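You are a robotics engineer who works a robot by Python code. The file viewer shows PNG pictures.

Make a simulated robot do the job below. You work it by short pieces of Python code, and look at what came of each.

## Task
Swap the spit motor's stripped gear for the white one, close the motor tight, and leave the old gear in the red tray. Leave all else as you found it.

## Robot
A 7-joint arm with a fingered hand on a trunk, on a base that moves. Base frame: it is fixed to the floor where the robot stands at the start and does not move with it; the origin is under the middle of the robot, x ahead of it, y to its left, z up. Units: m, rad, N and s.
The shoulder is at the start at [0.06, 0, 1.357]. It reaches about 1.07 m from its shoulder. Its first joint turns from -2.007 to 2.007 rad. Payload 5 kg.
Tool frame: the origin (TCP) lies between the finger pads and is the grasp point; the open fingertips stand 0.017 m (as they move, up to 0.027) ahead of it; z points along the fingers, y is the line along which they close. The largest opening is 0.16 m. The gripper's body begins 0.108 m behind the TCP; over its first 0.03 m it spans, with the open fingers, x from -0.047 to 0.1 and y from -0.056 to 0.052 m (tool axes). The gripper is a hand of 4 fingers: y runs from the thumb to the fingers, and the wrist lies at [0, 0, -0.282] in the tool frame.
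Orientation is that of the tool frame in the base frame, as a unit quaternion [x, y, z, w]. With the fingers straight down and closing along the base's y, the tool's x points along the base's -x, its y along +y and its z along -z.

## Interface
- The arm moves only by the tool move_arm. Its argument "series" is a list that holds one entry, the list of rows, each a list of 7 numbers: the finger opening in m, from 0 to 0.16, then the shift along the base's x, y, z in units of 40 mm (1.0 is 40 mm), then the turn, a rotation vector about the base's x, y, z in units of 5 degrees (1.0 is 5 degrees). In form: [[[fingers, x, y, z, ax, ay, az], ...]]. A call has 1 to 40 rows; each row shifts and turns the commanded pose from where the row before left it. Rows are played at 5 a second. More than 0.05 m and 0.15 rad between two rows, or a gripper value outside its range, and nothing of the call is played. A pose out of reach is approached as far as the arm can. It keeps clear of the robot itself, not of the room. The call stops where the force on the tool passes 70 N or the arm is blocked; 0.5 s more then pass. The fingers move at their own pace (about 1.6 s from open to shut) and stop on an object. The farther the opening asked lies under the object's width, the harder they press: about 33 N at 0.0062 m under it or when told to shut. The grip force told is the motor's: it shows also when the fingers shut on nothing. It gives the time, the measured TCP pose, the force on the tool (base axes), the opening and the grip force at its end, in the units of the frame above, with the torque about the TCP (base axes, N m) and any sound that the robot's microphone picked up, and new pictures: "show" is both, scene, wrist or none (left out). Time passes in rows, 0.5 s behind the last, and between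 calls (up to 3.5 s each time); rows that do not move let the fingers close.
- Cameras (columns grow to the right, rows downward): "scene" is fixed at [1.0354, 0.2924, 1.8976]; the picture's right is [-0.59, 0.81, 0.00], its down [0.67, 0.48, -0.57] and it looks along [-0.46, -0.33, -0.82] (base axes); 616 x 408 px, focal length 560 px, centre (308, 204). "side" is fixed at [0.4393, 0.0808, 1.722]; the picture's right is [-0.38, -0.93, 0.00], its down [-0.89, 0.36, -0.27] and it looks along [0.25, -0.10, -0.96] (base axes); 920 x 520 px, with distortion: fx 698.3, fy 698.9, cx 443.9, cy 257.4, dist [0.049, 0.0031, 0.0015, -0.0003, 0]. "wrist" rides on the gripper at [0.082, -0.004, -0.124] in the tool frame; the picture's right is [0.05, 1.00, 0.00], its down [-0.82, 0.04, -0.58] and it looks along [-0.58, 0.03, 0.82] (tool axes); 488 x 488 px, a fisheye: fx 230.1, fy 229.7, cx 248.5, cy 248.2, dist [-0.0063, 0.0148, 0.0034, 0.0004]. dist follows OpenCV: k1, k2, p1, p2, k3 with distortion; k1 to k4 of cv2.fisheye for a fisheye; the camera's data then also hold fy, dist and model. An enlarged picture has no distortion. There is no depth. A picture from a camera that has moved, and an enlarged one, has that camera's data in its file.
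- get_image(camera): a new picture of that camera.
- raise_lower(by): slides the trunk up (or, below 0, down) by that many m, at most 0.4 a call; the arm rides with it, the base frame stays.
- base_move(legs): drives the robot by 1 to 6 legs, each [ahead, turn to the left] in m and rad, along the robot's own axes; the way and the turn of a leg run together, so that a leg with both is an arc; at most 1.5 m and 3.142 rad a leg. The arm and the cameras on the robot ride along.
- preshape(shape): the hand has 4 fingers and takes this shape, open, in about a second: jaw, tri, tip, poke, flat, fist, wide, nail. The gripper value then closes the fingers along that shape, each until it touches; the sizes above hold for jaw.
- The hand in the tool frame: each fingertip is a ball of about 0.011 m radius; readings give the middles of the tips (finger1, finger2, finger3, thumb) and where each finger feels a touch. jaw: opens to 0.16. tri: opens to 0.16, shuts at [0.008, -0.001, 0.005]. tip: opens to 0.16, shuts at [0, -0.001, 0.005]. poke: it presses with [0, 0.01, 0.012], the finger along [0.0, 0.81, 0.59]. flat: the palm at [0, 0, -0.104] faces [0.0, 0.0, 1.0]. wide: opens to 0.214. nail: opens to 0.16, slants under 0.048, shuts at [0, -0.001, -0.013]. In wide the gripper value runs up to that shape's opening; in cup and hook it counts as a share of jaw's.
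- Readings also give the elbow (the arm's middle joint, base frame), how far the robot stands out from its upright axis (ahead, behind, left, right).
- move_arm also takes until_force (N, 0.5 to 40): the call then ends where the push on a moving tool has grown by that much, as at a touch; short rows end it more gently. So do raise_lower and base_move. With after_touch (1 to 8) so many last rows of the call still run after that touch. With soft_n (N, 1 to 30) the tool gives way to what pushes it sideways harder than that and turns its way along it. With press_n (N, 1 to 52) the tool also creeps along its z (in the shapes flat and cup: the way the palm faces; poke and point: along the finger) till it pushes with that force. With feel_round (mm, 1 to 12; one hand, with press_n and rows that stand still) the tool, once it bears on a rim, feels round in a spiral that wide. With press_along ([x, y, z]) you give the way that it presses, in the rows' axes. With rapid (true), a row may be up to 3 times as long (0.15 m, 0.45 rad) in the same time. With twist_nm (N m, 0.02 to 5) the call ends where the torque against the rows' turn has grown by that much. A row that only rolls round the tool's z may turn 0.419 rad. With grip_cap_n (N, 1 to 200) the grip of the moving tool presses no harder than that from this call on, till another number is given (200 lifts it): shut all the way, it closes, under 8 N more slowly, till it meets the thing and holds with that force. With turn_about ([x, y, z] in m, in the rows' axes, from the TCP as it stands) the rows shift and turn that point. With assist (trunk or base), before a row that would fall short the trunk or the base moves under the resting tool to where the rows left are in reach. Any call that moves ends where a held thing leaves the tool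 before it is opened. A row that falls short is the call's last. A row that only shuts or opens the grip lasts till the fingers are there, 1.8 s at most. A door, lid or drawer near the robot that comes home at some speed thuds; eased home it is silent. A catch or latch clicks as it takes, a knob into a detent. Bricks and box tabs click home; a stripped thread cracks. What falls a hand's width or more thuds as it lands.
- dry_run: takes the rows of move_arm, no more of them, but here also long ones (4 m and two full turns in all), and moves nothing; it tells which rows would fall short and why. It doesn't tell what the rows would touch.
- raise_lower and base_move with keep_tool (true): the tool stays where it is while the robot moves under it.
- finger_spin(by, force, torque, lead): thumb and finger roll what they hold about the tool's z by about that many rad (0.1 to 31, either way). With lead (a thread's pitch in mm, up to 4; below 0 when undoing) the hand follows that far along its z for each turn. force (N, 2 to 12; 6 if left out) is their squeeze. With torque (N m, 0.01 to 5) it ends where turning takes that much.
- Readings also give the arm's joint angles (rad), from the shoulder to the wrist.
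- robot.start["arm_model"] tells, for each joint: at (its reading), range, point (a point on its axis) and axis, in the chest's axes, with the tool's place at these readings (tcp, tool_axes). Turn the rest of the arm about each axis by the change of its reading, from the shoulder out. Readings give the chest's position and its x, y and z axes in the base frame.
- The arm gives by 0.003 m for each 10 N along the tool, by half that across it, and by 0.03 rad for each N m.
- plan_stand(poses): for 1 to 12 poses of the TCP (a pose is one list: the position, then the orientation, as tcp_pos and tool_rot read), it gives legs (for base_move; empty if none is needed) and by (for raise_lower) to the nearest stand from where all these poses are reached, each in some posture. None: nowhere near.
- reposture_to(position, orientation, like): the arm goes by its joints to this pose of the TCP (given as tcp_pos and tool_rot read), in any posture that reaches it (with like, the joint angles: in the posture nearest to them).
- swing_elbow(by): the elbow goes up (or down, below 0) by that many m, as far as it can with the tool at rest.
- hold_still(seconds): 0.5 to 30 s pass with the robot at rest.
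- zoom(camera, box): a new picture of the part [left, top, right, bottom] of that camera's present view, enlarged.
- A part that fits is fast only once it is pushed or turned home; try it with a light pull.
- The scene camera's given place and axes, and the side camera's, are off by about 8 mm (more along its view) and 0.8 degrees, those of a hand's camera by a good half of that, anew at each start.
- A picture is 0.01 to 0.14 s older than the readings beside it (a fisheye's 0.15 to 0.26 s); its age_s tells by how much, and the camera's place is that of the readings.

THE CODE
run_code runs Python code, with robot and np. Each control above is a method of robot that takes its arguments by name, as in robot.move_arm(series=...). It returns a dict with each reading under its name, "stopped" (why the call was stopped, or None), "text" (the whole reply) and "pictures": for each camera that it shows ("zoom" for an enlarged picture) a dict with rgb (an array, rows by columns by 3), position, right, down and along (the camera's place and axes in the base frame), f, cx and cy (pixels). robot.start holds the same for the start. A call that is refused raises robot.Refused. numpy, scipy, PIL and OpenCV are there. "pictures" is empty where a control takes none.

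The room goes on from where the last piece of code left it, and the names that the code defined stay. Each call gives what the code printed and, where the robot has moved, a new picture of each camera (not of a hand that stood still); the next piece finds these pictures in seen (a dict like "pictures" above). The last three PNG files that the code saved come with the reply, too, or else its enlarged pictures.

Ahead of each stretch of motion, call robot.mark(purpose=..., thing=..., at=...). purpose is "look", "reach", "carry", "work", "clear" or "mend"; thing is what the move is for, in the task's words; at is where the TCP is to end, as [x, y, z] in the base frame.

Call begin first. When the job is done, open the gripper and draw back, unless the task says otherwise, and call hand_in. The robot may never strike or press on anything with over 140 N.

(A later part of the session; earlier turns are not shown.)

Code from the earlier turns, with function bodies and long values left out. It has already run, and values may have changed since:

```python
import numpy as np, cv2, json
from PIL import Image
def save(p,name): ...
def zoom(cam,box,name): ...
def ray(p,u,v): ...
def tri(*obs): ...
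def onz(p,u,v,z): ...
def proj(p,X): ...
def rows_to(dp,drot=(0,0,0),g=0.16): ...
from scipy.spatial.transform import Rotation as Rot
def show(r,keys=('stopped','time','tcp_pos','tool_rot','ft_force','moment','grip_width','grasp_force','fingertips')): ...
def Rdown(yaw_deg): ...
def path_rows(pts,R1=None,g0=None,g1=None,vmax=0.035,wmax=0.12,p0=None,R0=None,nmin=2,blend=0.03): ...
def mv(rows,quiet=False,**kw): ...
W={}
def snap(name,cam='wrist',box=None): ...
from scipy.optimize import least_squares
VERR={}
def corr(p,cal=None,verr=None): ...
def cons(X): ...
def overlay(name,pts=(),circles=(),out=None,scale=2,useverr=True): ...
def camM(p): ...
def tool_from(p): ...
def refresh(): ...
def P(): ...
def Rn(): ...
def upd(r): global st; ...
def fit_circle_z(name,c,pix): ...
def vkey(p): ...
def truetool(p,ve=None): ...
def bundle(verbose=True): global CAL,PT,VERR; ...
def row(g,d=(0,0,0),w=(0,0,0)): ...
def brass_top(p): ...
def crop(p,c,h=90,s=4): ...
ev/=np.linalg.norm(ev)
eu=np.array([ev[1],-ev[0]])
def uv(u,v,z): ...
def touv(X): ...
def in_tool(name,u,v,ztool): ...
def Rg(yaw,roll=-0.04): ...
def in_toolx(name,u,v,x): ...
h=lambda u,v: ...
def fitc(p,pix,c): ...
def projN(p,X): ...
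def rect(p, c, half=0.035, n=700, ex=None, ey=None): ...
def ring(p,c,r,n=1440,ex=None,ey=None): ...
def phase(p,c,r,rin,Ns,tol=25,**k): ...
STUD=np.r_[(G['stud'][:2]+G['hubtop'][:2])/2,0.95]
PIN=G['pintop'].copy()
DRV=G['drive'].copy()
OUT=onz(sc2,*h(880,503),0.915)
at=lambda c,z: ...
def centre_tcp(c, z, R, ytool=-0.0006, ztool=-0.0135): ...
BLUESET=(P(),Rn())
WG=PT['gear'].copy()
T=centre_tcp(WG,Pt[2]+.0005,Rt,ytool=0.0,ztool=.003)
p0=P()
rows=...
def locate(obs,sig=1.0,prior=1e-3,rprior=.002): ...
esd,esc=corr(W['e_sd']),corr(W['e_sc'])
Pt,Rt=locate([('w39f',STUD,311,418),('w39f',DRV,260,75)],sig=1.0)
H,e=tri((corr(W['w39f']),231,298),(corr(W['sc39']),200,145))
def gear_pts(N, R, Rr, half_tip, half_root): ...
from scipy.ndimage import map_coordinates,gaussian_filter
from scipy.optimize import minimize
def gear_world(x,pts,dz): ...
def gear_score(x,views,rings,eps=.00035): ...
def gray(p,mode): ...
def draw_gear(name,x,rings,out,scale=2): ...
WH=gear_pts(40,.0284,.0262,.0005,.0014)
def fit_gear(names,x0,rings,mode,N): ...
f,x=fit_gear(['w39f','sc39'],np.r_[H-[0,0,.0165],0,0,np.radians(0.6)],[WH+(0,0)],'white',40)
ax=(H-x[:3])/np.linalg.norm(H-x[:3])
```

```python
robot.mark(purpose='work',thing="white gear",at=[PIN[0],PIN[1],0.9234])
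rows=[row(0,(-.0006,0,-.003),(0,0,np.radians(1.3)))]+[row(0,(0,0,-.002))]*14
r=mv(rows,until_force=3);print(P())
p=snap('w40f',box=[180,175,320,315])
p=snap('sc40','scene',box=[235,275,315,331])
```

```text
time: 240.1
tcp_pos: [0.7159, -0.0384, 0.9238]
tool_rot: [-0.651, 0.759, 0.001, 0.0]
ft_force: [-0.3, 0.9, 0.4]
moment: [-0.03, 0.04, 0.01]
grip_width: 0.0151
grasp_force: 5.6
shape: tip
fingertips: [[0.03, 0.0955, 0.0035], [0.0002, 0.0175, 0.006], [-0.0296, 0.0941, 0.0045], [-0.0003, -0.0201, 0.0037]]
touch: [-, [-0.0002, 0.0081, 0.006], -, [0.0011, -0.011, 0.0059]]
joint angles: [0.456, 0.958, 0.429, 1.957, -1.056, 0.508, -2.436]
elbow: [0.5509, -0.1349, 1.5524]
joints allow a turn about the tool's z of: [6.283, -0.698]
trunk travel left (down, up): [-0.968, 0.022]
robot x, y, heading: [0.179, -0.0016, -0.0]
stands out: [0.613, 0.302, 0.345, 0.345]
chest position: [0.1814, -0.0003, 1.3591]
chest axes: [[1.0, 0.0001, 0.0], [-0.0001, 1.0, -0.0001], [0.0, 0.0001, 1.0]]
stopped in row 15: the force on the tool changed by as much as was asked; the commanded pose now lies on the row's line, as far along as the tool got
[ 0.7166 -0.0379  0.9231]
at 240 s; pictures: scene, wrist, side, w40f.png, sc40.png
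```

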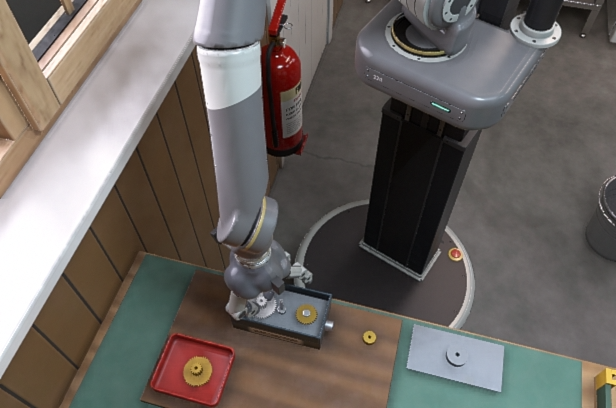

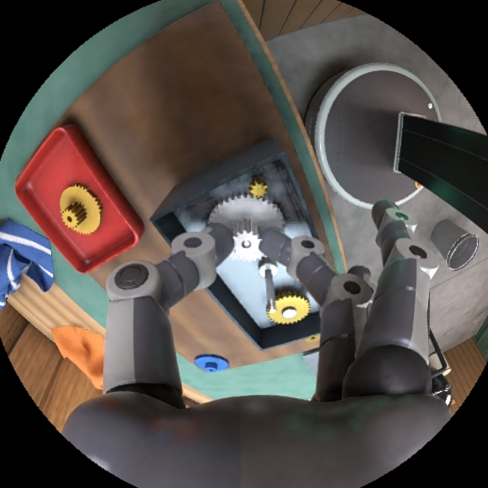

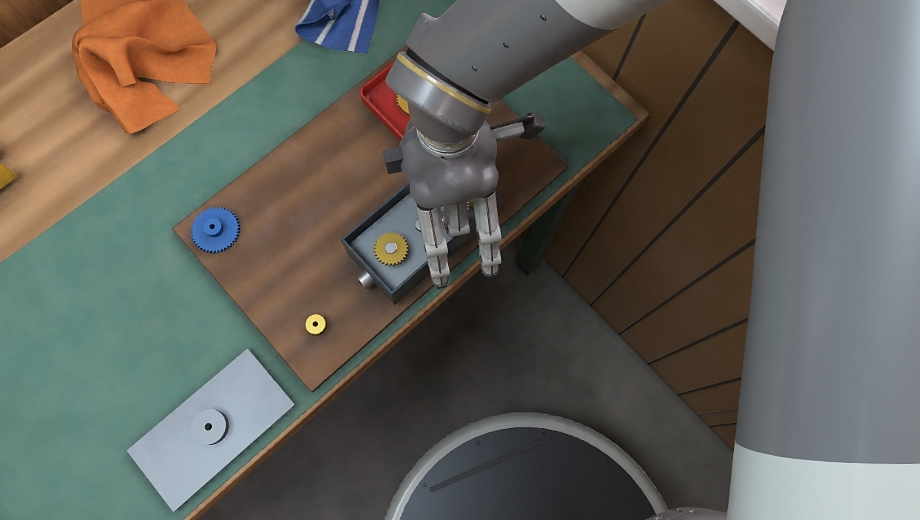

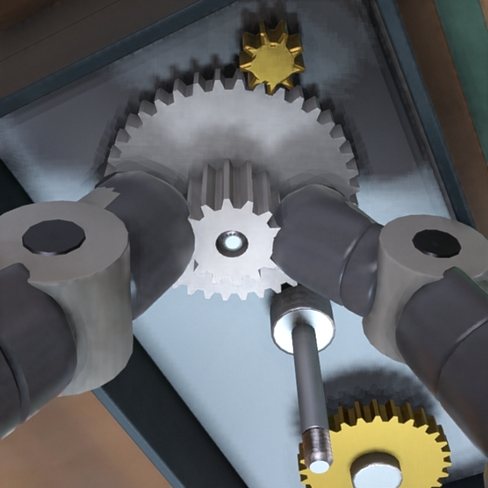

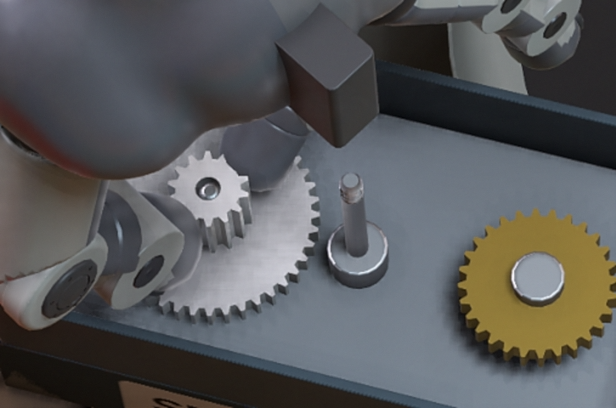

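```python
Pt,Rt=locate([('w40f',STUD,319.5,466),('w40f',DRV,272.5,64),('w40f',at(PIN,.9219),233,241.5)],sig=1.0);print(Pt)
print('bore top',*tri((corr(W['w40f']),232.5,243.5),(corr(W['sc40']),207.5,188.5)))
robot.mark(purpose='clear',thing="white gear",at=list(P()+[0,0,.06]))
r=mv([row(.030)],quiet=True);print(r['grip_width'],r['ft_force'])
snap('w41f',box=[180,175,320,315])
p=snap('b_sd','side',box=[175,195,255,265])
r=mv(path_rows([P()+[0,0,.035],P()+[0.012,0.008,.066]],None,g0=.030,g1=.034,vmax=0.025),quiet=True);print(P())
BL=BLUESET[0].copy()
robot.mark(purpose='reach',thing="blue gear",at=[BL[0],BL[1],0.879])
r=upd(robot.preshape(shape='nail'))
p0=P()
rows=path_rows([[BL[0]-.01,BL[1]-.03,0.985],[BL[0],BL[1],0.95],[BL[0],BL[1],0.900]],Rg(55,0.01),g0=0.06,g1=0.033,vmax=0.035,blend=0.05)
print(robot.dry_run(series=[rows])['text'])
r=mv(rows+[row(.033)]);print(P())
p=snap('w42f',box=[180,160,320,300])
```

```text
pose err [ 0.0005 -0.0009 -0.0004 -0.0001 -0.      0.0001] resid [-0.2 -0.3 -0.1 -0.5  0.1  0.6]
[ 0.7172 -0.0388  0.9227]
bore top [ 0.7171 -0.039   0.9228] [np.float64(0.0001402657353100551), np.float64(0.0001402657353101292)]
0.0318 [2.7, -0.2, 3.0]
[ 0.7284 -0.0311  0.9896]
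every row is in reach
fingertips at the last pose, as now bent (base frame): [[0.685, 0.289, 0.914], [0.732, 0.293, 0.893], [0.72, 0.338, 0.914], [0.877, 0.192, 0.895]]
time: 247.7
tcp_pos: [0.8048, 0.2438, 0.8994]
tool_rot: [-0.464, 0.886, -0.003, 0.0]
ft_force: [0.8, -0.1, 0.1]
moment: [-0.01, 0.01, 0.0]
grip_width: 0.0326
grasp_force: 0.0
shape: nail
fingertips: [[0.0303, 0.1242, -0.0147], [-0.0004, 0.0268, -0.0109], [-0.0298, 0.1246, -0.0141], [0.0005, -0.0294, -0.015]]
joint angles: [-0.112, 1.187, 0.44, 1.436, -0.899, 0.787, -1.881]
elbow: [0.6107, 0.0616, 1.4693]
joints allow a turn about the tool's z of: [6.283, -1.222]
trunk travel left (down, up): [-0.968, 0.022]
robot x, y, heading: [0.179, -0.0016, -0.0]
stands out: [0.71, 0.302, 0.355, 0.345]
chest position: [0.1815, -0.0001, 1.3591]
chest axes: [[1.0, 0.0001, -0.0001], [-0.0001, 1.0, -0.0002], [0.0001, 0.0002, 1.0]]
[0.8072 0.2421 0.9   ]
at 248 s; pictures: scene, wrist, side, w41f.png, b_sd.png, w42f.png
```

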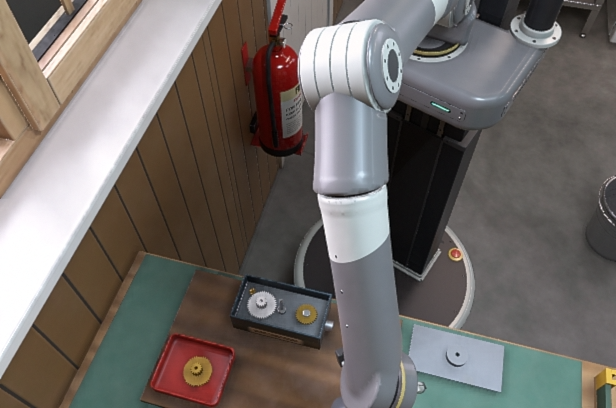

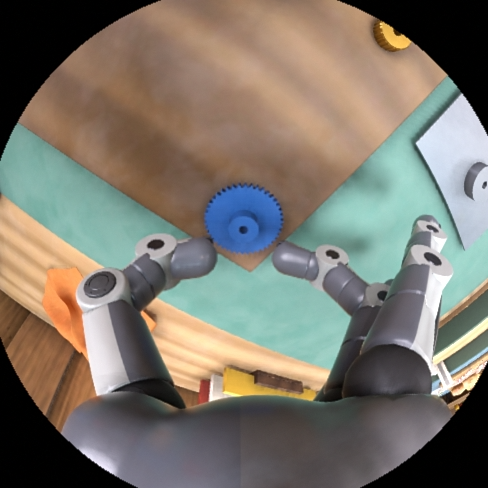

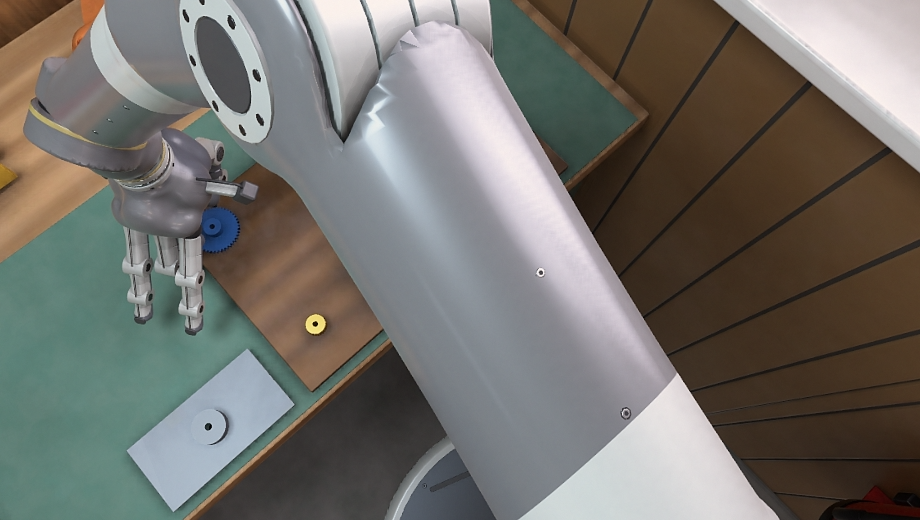

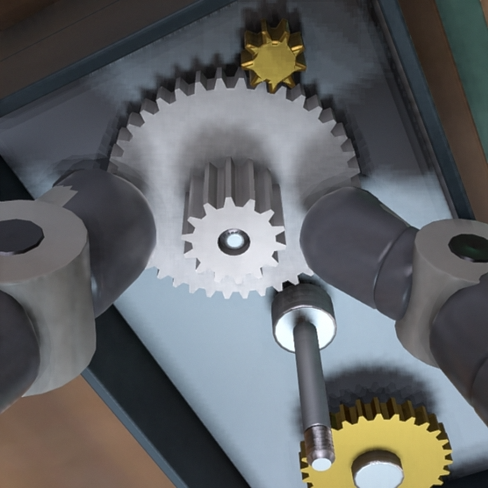

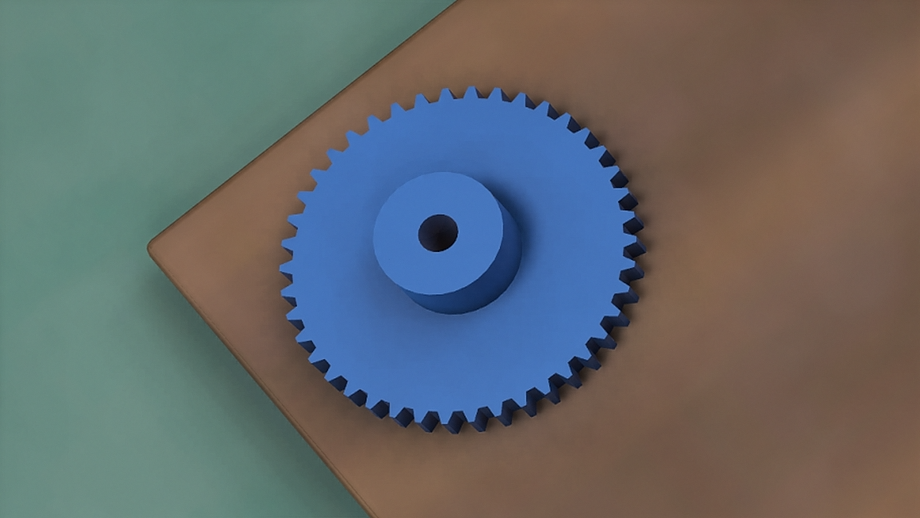

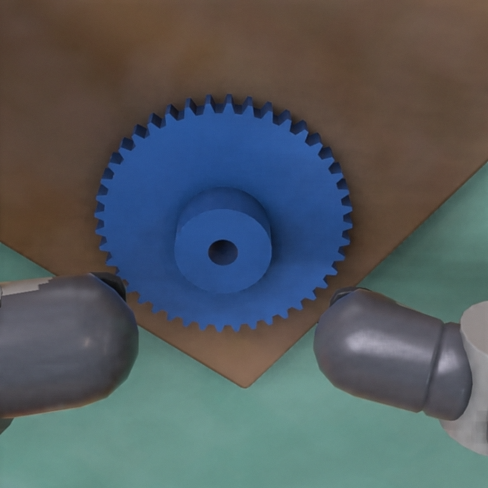

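```python
HB,e=tri((corr(W['b_sd']),438,233),(corr(W['w42f']),223,252));print(HB,e)
bsd=corr(W['b_sd']);print('blue phase on board',phase(bsd,HB-[0,0,.010],.029,.024,[42]))
HB=onz(bsd,438,233,0.8822);print(HB)
Pt,Rt=locate([('w42f',HB,223,252)]);print(Pt)
T=centre_tcp(HB,HB[2]-0.0057,Rt,ytool=-0.0015,ztool=-.003);print(T-Pt)
p=snap('sc42','scene',box=[235,275,335,341]);q=corr(p)
print(proj(q,STUD),phase(q,at(PIN,.9226),.0099,.007,[14]),phase(q,at(PIN,.906),.0272,.02,[40]),phase(q,at(OUT,.915),.0205,.015,[28]))
r=mv(path_rows([P()+T-Pt],None,g1=0.033,vmax=0.008),quiet=True,until_force=3);print(P(),r['ft_force'],r.get('touch'),r['stopped'])
p=snap('w43f',box=[180,190,320,330])
```

```text
[0.8094 0.242  0.8778] [np.float64(0.000628803652536289), np.float64(0.0006288036525362113)]
blue phase on board (42, 4.18, np.float64(0.051))
[0.8068 0.2409 0.8822]
pose err [-0.0016  0.0008 -0.0002  0.0001  0.0001 -0.    ] resid [ 0.4 -0.1]
[0.8056 0.2428 0.8998]
[ 0.     -0.0011 -0.0233]
[282.5364 152.7749] (14, 12.66, np.float64(0.142)) (40, 8.88, np.float64(0.153)) (28, 11.19, np.float64(0.122))
[0.8055 0.2412 0.8772] [0.3, -0.7, 0.6] None None
at 249 s; pictures: scene, wrist, side, sc42.png, w43f.png
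```

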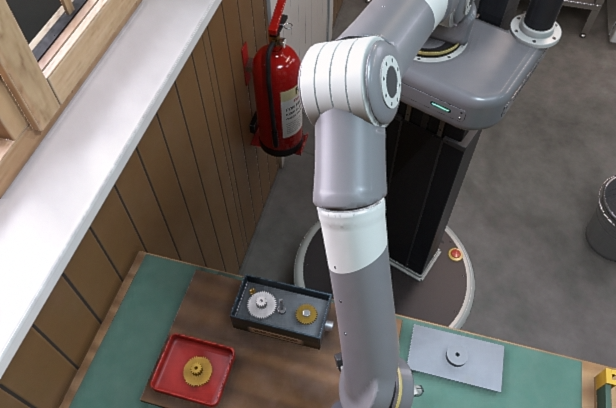

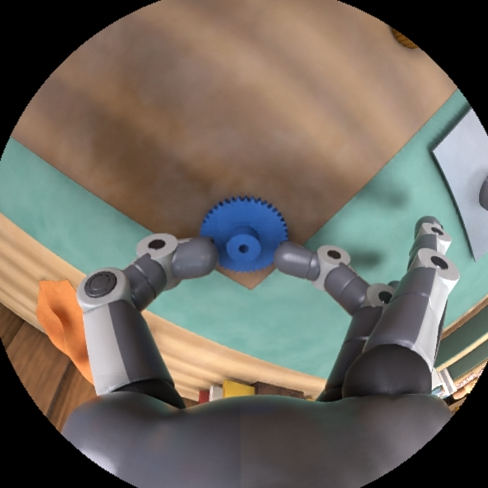

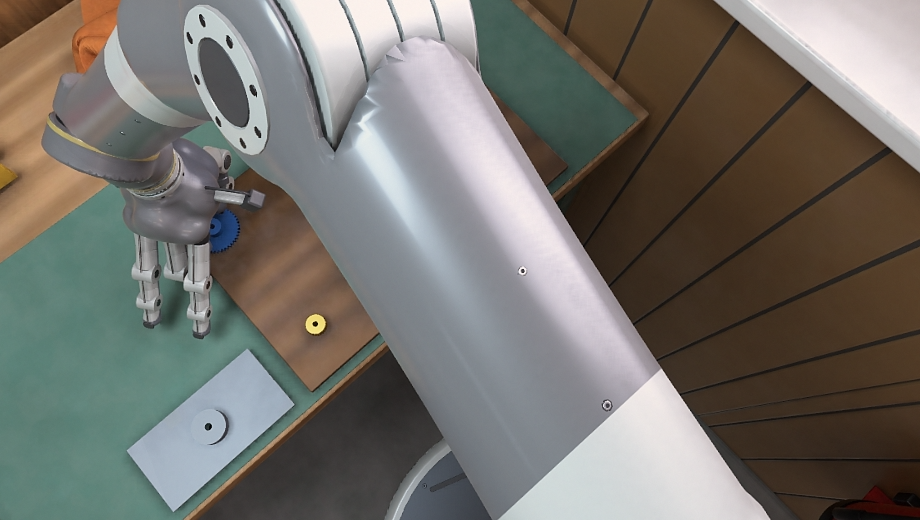

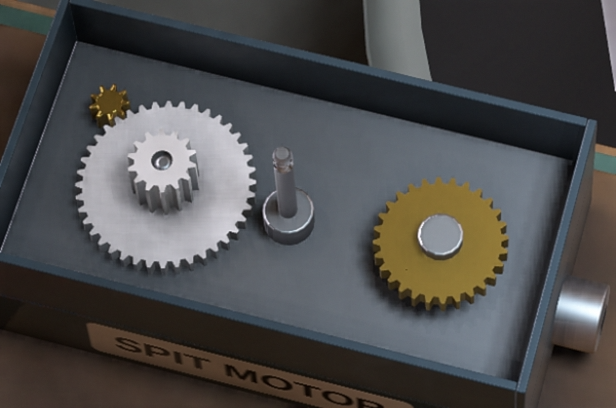

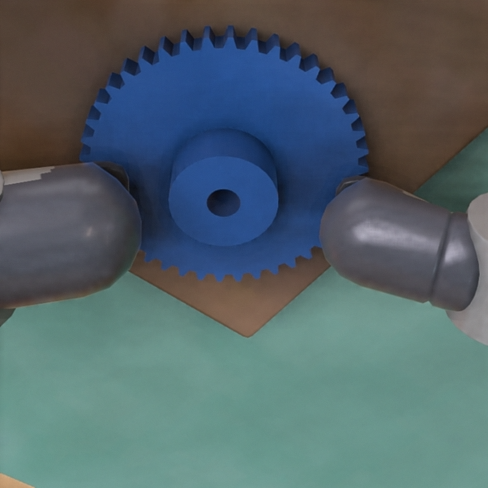

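```python
r=mv([row(.033,(0,0,-.0008)),row(0.0)],grip_cap_n=5);print(P())
snap('w44f',box=[180,190,320,330])
robot.mark(purpose='carry',thing="blue gear",at=[STUD[0],STUD[1],0.920])
r=mv([row(0,(0,0,.003)),row(0,(0,0,.006)),row(0,(0,0,.008))],quiet=True);print(r['stopped'],r['grip_width'],r.get('touch'))
ok=r['grip_width']>0.009
if ok:
    p0=P()
    rows=path_rows([[p0[0],p0[1],0.975],[STUD[0]+.01,STUD[1]+.02,0.99],[STUD[0],STUD[1],0.969]],Rg(80,0.01),g1=0.0,vmax=0.028,blend=0.04)
    print(robot.dry_run(series=[rows])['text'])
    r=mv(rows+[row(0)]);print(P())
p=snap('w45f',box=[170,140,330,300])
p=snap('sc45','scene',box=[240,270,330,335])
```

```text
time: 251.1
tcp_pos: [0.8043, 0.2435, 0.8775]
tool_rot: [-0.464, 0.886, -0.003, 0.0]
ft_force: [-0.1, -0.1, 2.2]
moment: [0.01, 0.0, 0.02]
grip_width: 0.0134
grasp_force: 5.1
shape: nail
fingertips: [[0.0309, 0.1124, -0.0054], [0.0002, 0.0144, -0.0126], [-0.0301, 0.1119, -0.005], [-0.0006, -0.0219, -0.0139]]
touch: [-, [0.0008, 0.0086, -0.0037], -, [0.0, -0.0139, -0.0024]]
joint angles: [-0.12, 1.232, 0.426, 1.41, -0.904, 0.763, -1.871]
elbow: [0.6098, 0.0623, 1.452]
joints allow a turn about the tool's z of: [6.283, -1.222]
trunk travel left (down, up): [-0.968, 0.022]
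robot x, y, heading: [0.179, -0.0016, -0.0]
stands out: [0.706, 0.302, 0.347, 0.345]
chest position: [0.1814, -0.0002, 1.3591]
chest axes: [[1.0, 0.0001, 0.0], [-0.0001, 1.0, -0.0001], [0.0, 0.0001, 1.0]]
[0.8066 0.2411 0.8773]
None 0.0126 [None, [0.0004, 0.0083, -0.0029], None, [0.0001, -0.015, -0.0024]]
every row is in reach
fingertips at the last pose, as now bent (base frame): [[0.597, -0.012, 0.967], [0.686, 0.002, 0.982], [0.608, 0.047, 0.967], [0.723, -0.004, 0.985]]
time: 256.4
tcp_pos: [0.7007, -0.0008, 0.9707]
tool_rot: [-0.641, 0.767, -0.005, 0.005]
ft_force: [0.2, -0.1, -0.4]
moment: [0.01, 0.01, 0.01]
grip_width: 0.0126
grasp_force: 4.9
shape: nail
fingertips: [[0.0304, 0.0996, 0.0024], [0.0002, 0.0144, -0.0126], [-0.0299, 0.0998, 0.0013], [-0.0006, -0.0219, -0.0139]]
touch: [-, [0.0005, 0.0082, -0.003], -, [0.0002, -0.0145, -0.0019]]
joint angles: [0.412, 0.826, 0.466, 2.061, -1.005, 0.515, -2.356]
elbow: [0.5327, -0.1081, 1.5964]
joints allow a turn about the tool's z of: [6.283, -0.698]
trunk travel left (down, up): [-0.968, 0.022]
robot x, y, heading: [0.179, -0.0016, -0.0]
stands out: [0.61, 0.302, 0.345, 0.345]
chest position: [0.1815, -0.0005, 1.3591]
chest axes: [[1.0, 0.0, -0.0001], [0.0, 1.0, 0.0001], [0.0001, -0.0001, 1.0]]
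[ 0.7025 -0.0011  0.9711]
at 256 s; pictures: scene, wrist, side, w44f.png, w45f.png, sc45.png
```

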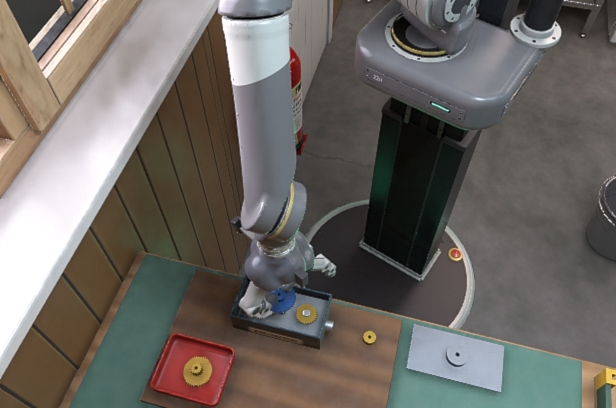

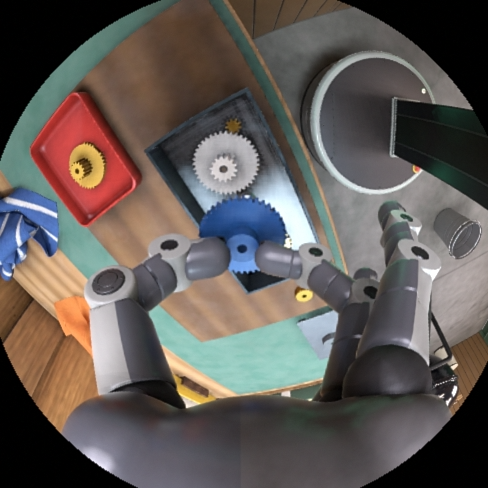

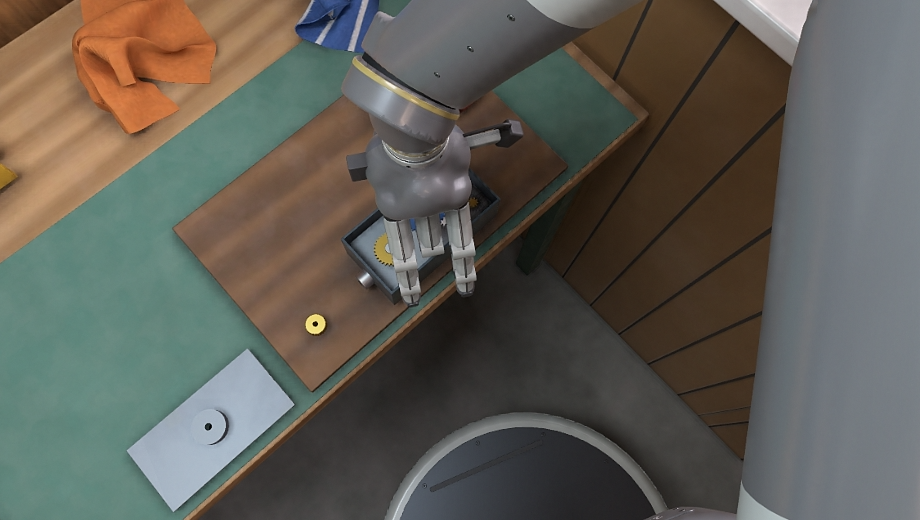

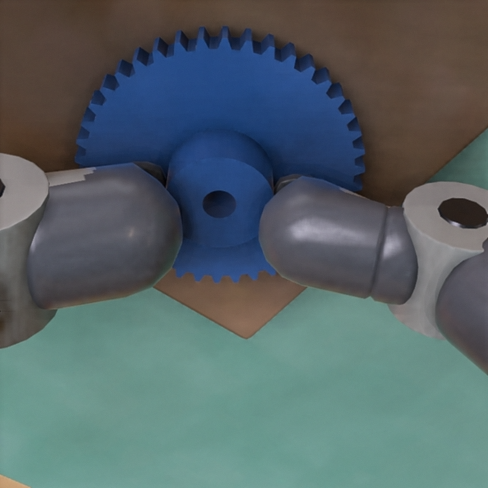

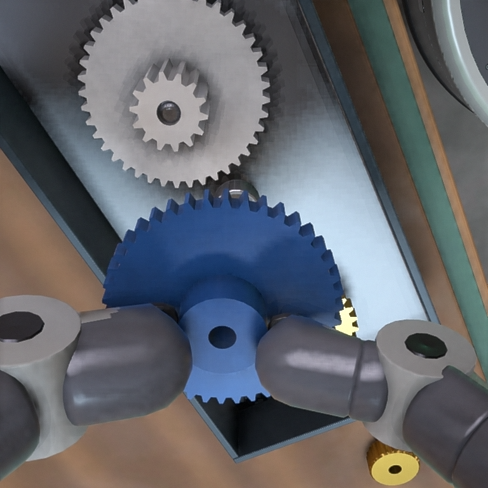

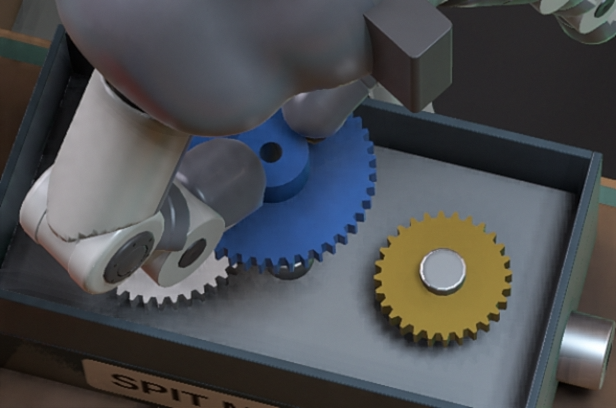

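```python
pn=snap('n_sd','side',box=[285,300,345,348]);pc=snap('n_sc','scene',box=[340,318,400,358])
def hole_centre(p,guess,rad=25,dark=True):
    g=p['rgb'].astype(float).sum(2);x,y=map(int,guess);sub=g[y-rad:y+rad,x-rad:x+rad]
    th=(np.percentile(sub,8)+np.percentile(sub,85))/2;m=(sub<th).astype(np.uint8)
    n,l,s,c=cv2.connectedComponentsWithStats(m);k=min(range(1,n),key=lambda i:np.hypot(*(c[i]-rad))+(1e3 if s[i,4]<40 else 0))
    return c[k]+[x-rad,y-rad]
gs=onz(corr(W['sd0']),315.5,323.5,.878)
a=hole_centre(pn,proj(corr(pn),gs),40);b=hole_centre(pc,proj(corr(pc),gs),30);print(a,b)
NUTB,e=tri((corr(pn),*a),(corr(pc),*b));print('nut on board',NUTB,e)
Pt,Rt=locate([('w45f',at(PIN,.9219),167.5,110.5),('w45f',NUTB,395,469)]);print(Pt)
H,e=tri((corr(W['w45f']),222,337),(corr(W['sc45']),271,152));print('hub top',H,e,H-STUD)
BW=gear_pts(42,.0302,.028,.0005,.0014)
f,x=fit_gear(['w45f','sc45'],np.r_[H-[0,0,.010],0,0,np.radians(1.4)],[BW+(0,0)],'blue',42)
print(f,x,np.degrees(x[3:]),np.degrees(x[5])%(360/42))
print('axis',(H-x[:3])/np.linalg.norm(H-x[:3]),np.linalg.norm(H-x[:3]))
draw_gear('w45f',x,[BW+(0,0)],'o1.png');draw_gear('sc45',x,[BW+(0,0)],'o2.png')
```

```text
[462.3153 258.0821] [304.781  193.0235]
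nut on board [0.6423 0.1633 0.8774] [np.float64(8.923510510498535e-05), np.float64(8.923510510498869e-05)]
pose err [ 0.0005  0.0028 -0.0002 -0.0006 -0.0005  0.    ] resid [ 0.2  1.  -0.4 -0.7]
[0.703  0.0017 0.9708]
hub top [ 0.7058 -0.0008  0.9787] [np.float64(0.0005305964231985772), np.float64(0.0005305964231986862)] [0.0027 0.0001 0.0287]
-143.30158136939252 [ 0.7059 -0.0007  0.9677  0.0095  0.0008 -0.0919] [ 0.5425  0.045  -5.266 ] 3.3054062591677074
axis [-0.0117 -0.0138  0.9998] 0.011008135059951268
at 256 s; pictures: n_sc.png, o1.png, o2.png
```

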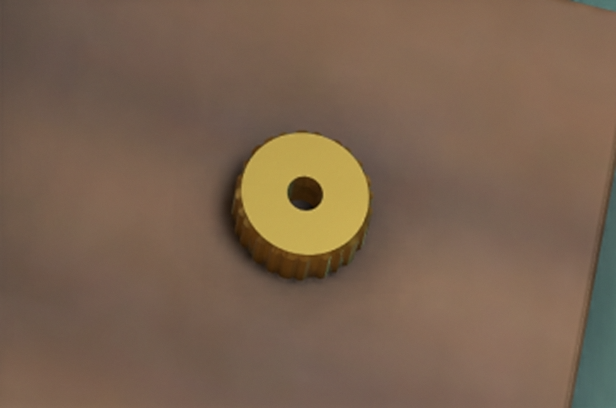

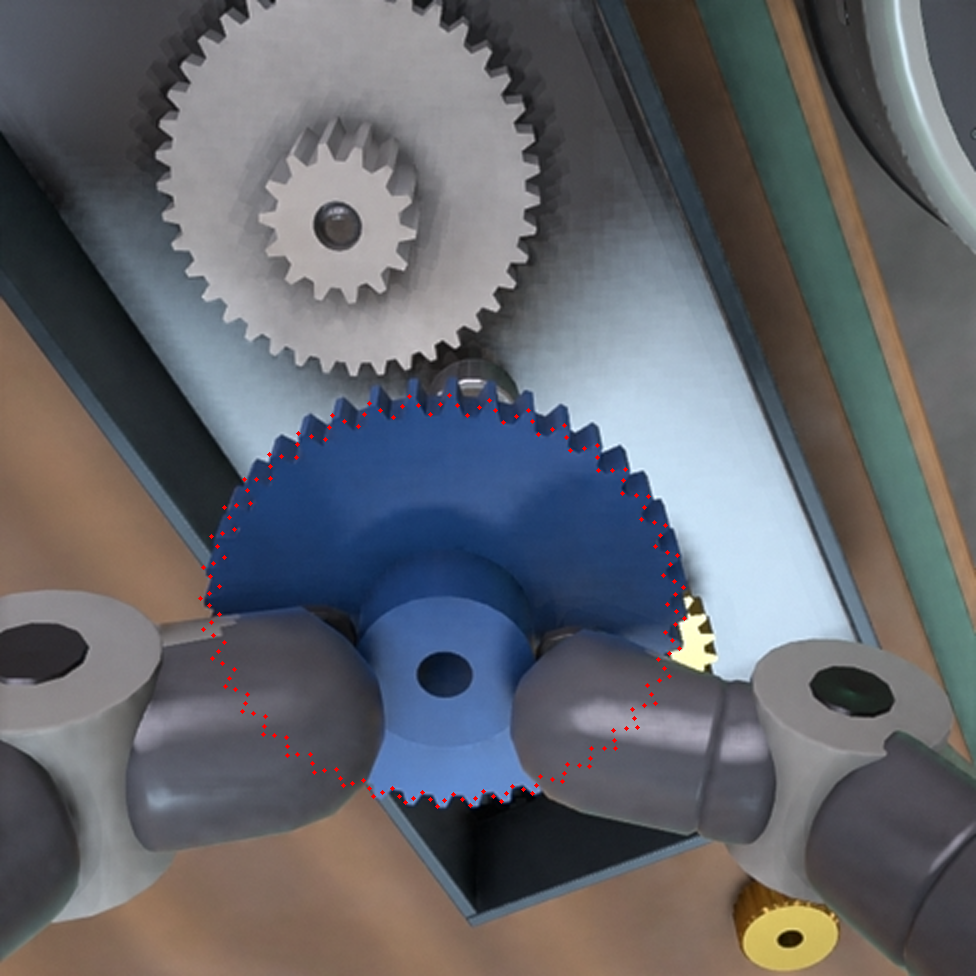

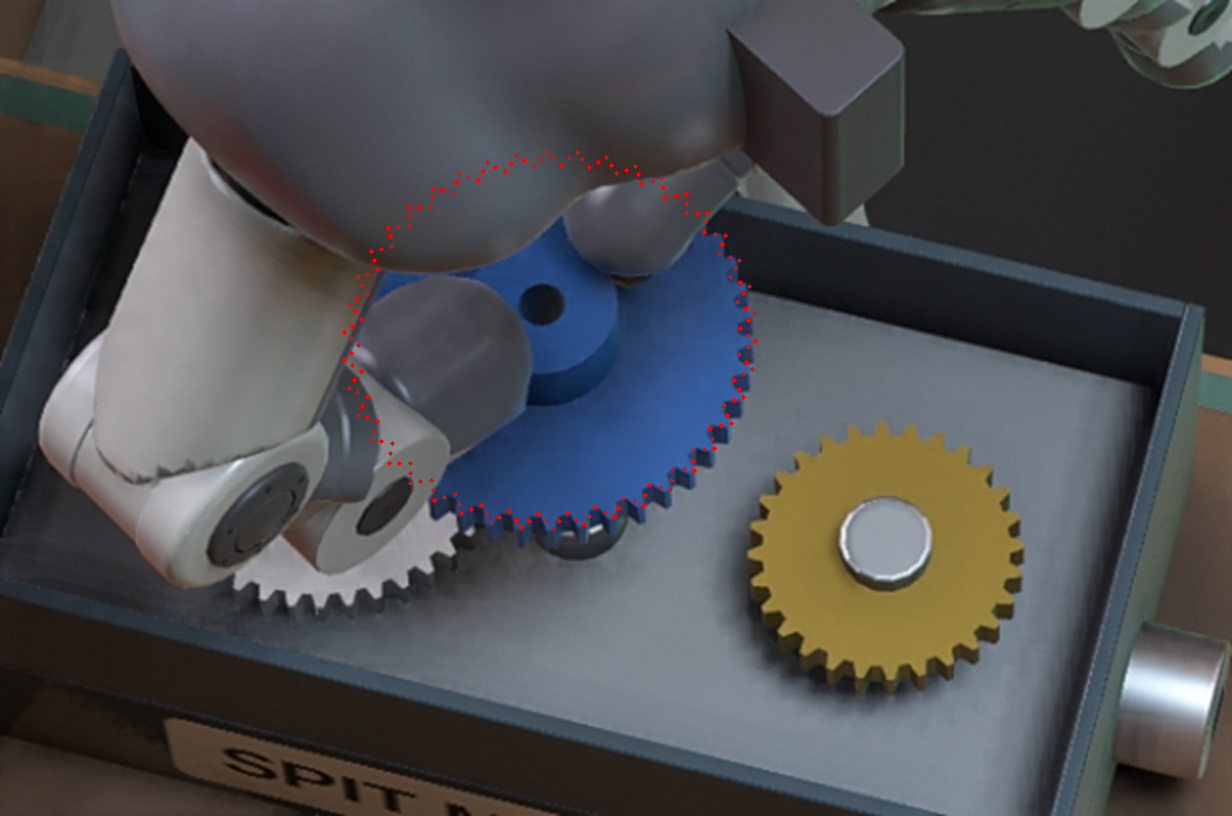

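```python
snap('w45a',box=[190,105,290,205]);snap('w45b',box=[225,245,325,345]);snap('w45c',box=[130,70,290,230])
sc42=corr(W['sc42']);sc45=corr(W['sc45'])
print('rim C',tri((sc42,597,121),(corr(W['sd16']),551,404)))
for z in (.926,): print(onz(sc45,601,153,z),onz(sc42,597,121,z),onz(sc42,517,391,z))
```

```text
rim C (array([0.6299, 0.0653, 0.9262]), [np.float64(0.00027802179707771946), np.float64(0.0002780217970777903)])
[0.6298 0.065  0.926 ] [0.6297 0.0655 0.926 ] [0.7167 0.0949 0.926 ]
at 256 s; pictures: w45a.png, w45b.png, w45c.png
```

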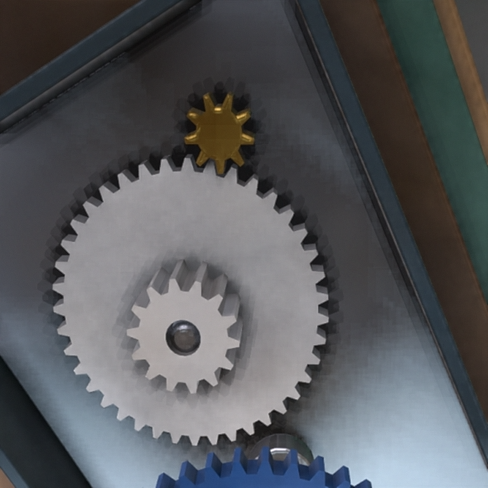

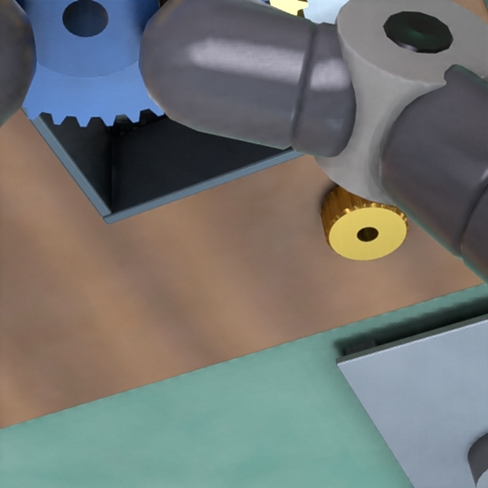

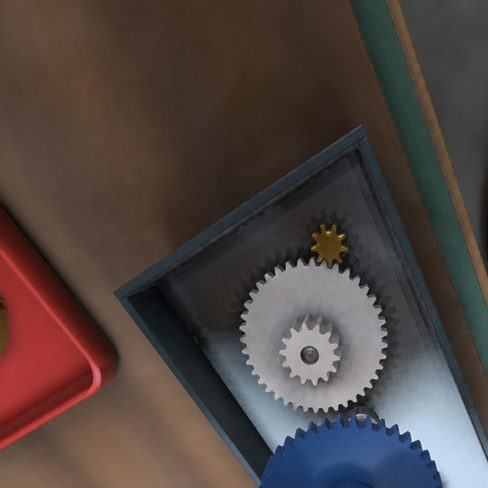

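```python
STUD=np.array([0.7031,-0.001,0.95]);PIN=np.array([0.7168,-0.0385,0.9219]);DRV=np.array([.7055,-.0703,.9084])
def hs(u,v,z): return np.r_[STUD[:2]+u*eu+v*ev,z]
RA,RB,RC,RD=hs(.0455,-.0877,.9262),hs(-.0455,-.0877,.9262),hs(-.0455,.0877,.9262),hs(.0455,.0877,.9262)
print(RC,RD,[proj(sc42,X) for X in (RC,RD)])
Pt,Rt=locate([('w45a',at(PIN,.9225),183,337),('w45a',DRV,220,133),('w45b',NUTB,367.5,234.5),('w45b',RD,107,223),('w45c',RA,114,293),('w45c',RB,361,125)],prior=1.5e-3);print(Pt)
H,e=tri((corr(W['w45b']),85.5,18),(corr(W['sc45']),270.7,151.7));print('hub top',H,e,H-STUD,'in tool',Rt.inv().apply(H-Pt))
f,x=fit_gear(['w45f','sc45'],np.r_[H-[0,0,.010],0,0,np.radians(1.4)],[BW+(0,0)],'blue',42)
print(f,x,np.degrees(x[3:]),np.degrees(x[5])%(360/42))
```

```text
[0.6301 0.0656 0.9262] [0.7155 0.097  0.9262] [array([596.5115, 121.651 ]), array([525.2044, 391.6674])]
pose err [ 0.0008  0.0026 -0.0006 -0.0009 -0.0002  0.0015] resid [ 0.9  1.6 -0.7  0.3  0.1 -0.4  0.5 -0.4 -0.1 -1.9 -0.9 -0.3]
[0.7034 0.0015 0.9705]
hub top [ 0.7058 -0.0011  0.9786] [np.float64(0.00037401343917841626), np.float64(0.00037401343917850186)] [ 0.0027 -0.0001  0.0286] in tool [ 0.0021 -0.003  -0.0081]
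-146.51756813237273 [ 0.7062 -0.0008  0.9674  0.0172 -0.0001 -0.0872] [ 0.9881 -0.0049 -4.9936] 3.5777838052475266
at 256 s; pictures: none, as the robot has not moved
```

```python
r=upd(robot.hold_still(seconds=0.5));print(r['tcp_pos'],P())
snap('w46a',box=[190,105,290,205]);snap('w46c',box=[130,70,290,230]);snap('w46f',box=[170,140,330,300]);snap('sc46','scene',box=[240,270,330,335]);snap('w46b',box=[225,245,325,345])
def shift(a,b,pt,h=18):
    A=cv2.cvtColor(W[a]['rgb'],cv2.COLOR_RGB2GRAY).astype(np.float32);B=cv2.cvtColor(W[b]['rgb'],cv2.COLOR_RGB2GRAY).astype(np.float32)
    x,y=int(round(pt[0])),int(round(pt[1]));h=min(h,x,y);t=A[y-h:y+h+1,x-h:x+h+1];m=cv2.matchTemplate(B,t,cv2.TM_CCOEFF_NORMED)
    s=40;x0,y0=max(0,x-h-s),max(0,y-h-s);sub=m[y0:y-h+s,x0:x-h+s];j,i=np.unravel_index(sub.argmax(),sub.shape);j+=y0;i+=x0
    def sp(a,b,c): return 0.5*(a-c)/(a-2*b+c)
    dx=sp(m[j,i-1],m[j,i],m[j,i+1]) if 0<i<m.shape[1]-1 else 0;dy=sp(m[j-1,i],m[j,i],m[j+1,i]) if 0<j<m.shape[0]-1 else 0
    return np.array(pt)+[i+dx-(x-h),j+dy-(y-h)]
for a,b,pt in (('w45a','w46a',(183,337)),('w45b','w46b',(367.5,234.5)),('w45b','w46b',(85.5,18)),('sc45','sc46',(270.7,151.7))): print(pt,shift(a,b,pt))
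```

```text
[0.7008, -0.0004, 0.9707] [ 0.7026 -0.0007  0.9711]
(183, 337) [179.6754 345.6314]
(367.5, 234.5) [365.2028 239.5904]
(85.5, 18) [85.4868 18.    ]
(270.7, 151.7) [271.5177 151.7181]
at 257 s; pictures: scene, wrist, side, w46f.png, sc46.png, w46b.png
```

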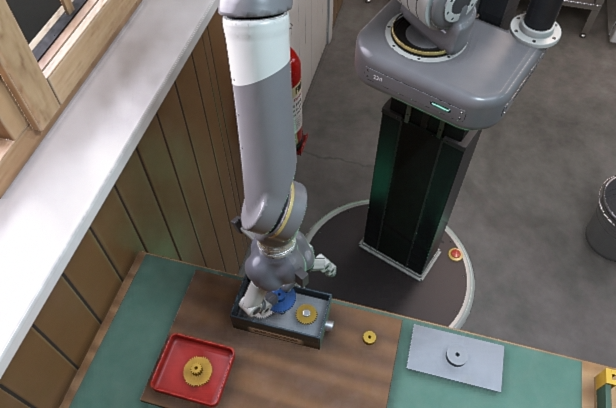

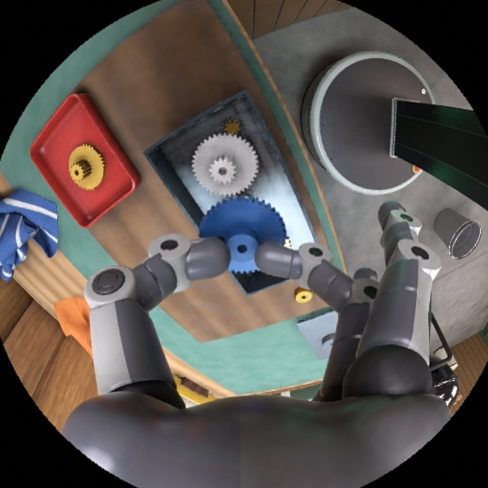

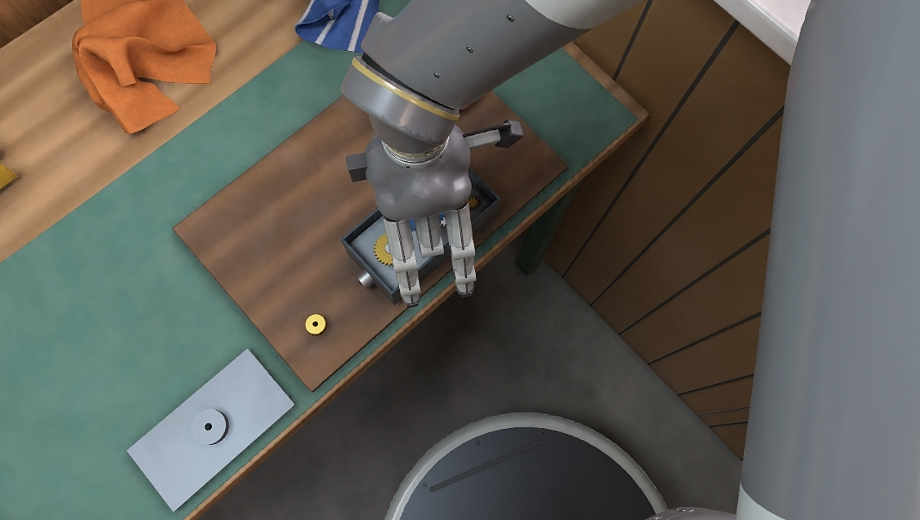

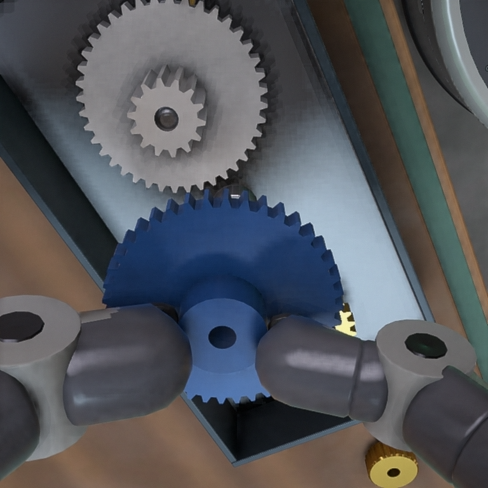

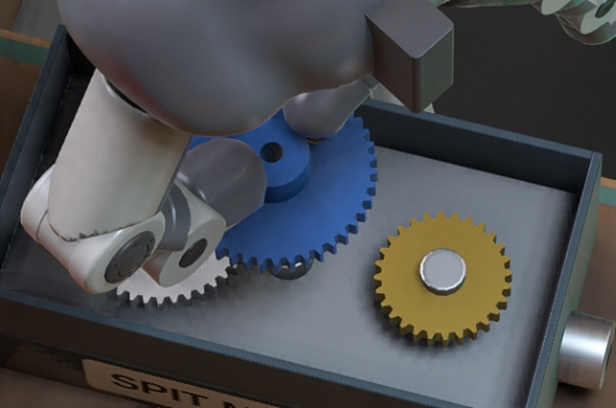

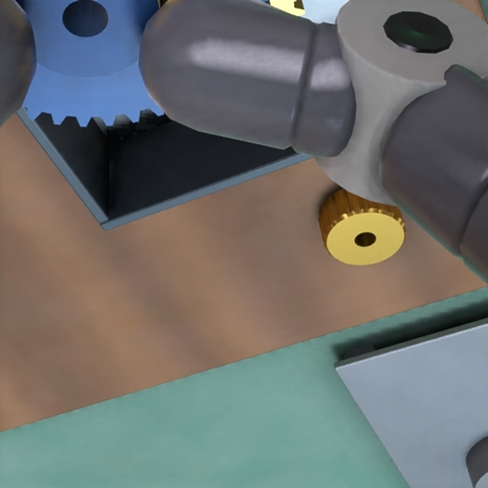

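```python
old=[('a',at(PIN,.9225),183,337),('a',DRV,220,133),('b',NUTB,367.5,234.5),('b',RD,107,223),('c',RA,114,293),('c',RB,361,125)]
obs=[('w46'+k,X,*shift('w45'+k,'w46'+k,(u,v))) for k,X,u,v in old]
Pt,Rt=locate(obs,prior=1.5e-3);print(Pt)
H,e=tri((corr(W['w46b']),85.5,18),(corr(W['sc46']),271.5,151.7));print('hub top',H,e,H-STUD,'in tool',Rt.inv().apply(H-Pt))
f,x=fit_gear(['w46f','sc46'],np.r_[H-[0,0,.010],0,0,np.radians(1.4)],[BW+(0,0)],'blue',42)
print(f,x,np.degrees(x[3:]),np.degrees(x[5])%(360/42))
print('white pinion',phase(corr(W['w46a']),at(PIN,.9226),.0099,.007,[14]),'wheel',phase(corr(W['w46a']),at(PIN,.906),.0272,.02,[40]),'out',phase(corr(W['sc46']),at(OUT,.915),.0205,.015,[28]))
```

```text
pose err [-0.      0.001  -0.0014 -0.0008  0.      0.0021] resid [ 1.   1.4 -0.7  0.3  0.1 -0.2  0.7 -0.4 -0.  -1.8 -1.2 -0.2]
[0.7026 0.0003 0.9697]
hub top [ 0.7051 -0.0015  0.9767] [np.float64(0.0003036769977818463), np.float64(0.0003036769977814558)] [ 0.002  -0.0005  0.0267] in tool [ 0.0013 -0.0029 -0.007 ]
-139.95671875123304 [ 0.7053 -0.0012  0.9654  0.0218 -0.0025 -0.0869] [ 1.2504 -0.1413 -4.9811] 3.590312231343339
white pinion (14, 12.87, np.float64(0.253)) wheel (40, 0.11, np.float64(0.156)) out (28, 11.16, np.float64(0.107))
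at 257 s; pictures: none, as the robot has not moved
```

```python
robot.mark(purpose='work',thing="blue gear",at=[STUD[0],STUD[1],0.920])
rows=[row(0,(-.0012,.0002,-.002),(0,0,np.radians(-1.5))),row(0,(-.0008,.0001,-.002),(0,0,np.radians(-1.2)))]+[row(0,(0,0,-.002))]*6+[row(0,(0,0,-.003))]*5+[row(0)]*2
r=mv(rows,until_force=2.5);print(P())
p=snap('w47f',box=[180,175,320,315])
p=snap('sc47','scene',box=[240,270,330,335])
```

```text
time: 260.1
tcp_pos: [0.6992, -0.0008, 0.9395]
tool_rot: [-0.623, 0.782, -0.005, 0.005]
ft_force: [0.0, -0.3, -0.7]
mean force: [-0.07, 0.18, -0.58]
moment: [0.01, 0.02, 0.0]
grip_width: 0.0124
grasp_force: 5.1
shape: nail
fingertips: [[0.0304, 0.0996, 0.0024], [0.0005, 0.0148, -0.011], [-0.0299, 0.0998, 0.0013], [-0.0006, -0.0219, -0.0139]]
touch: [-, [0.0009, 0.0077, -0.0024], -, [-0.0002, -0.0144, -0.0018]]
joint angles: [0.353, 0.885, 0.394, 2.042, -1.035, 0.445, -2.244]
elbow: [0.5497, -0.0956, 1.5737]
joints allow a turn about the tool's z of: [6.283, -0.873]
trunk travel left (down, up): [-0.968, 0.022]
robot x, y, heading: [0.179, -0.0016, -0.0]
stands out: [0.608, 0.302, 0.345, 0.345]
chest position: [0.1815, -0.0003, 1.3591]
chest axes: [[1.0, 0.0, -0.0001], [0.0, 1.0, 0.0], [0.0001, 0.0, 1.0]]
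[0.7005 0.0007 0.9389]
at 260 s; pictures: scene, wrist, side, w47f.png, sc47.png
```

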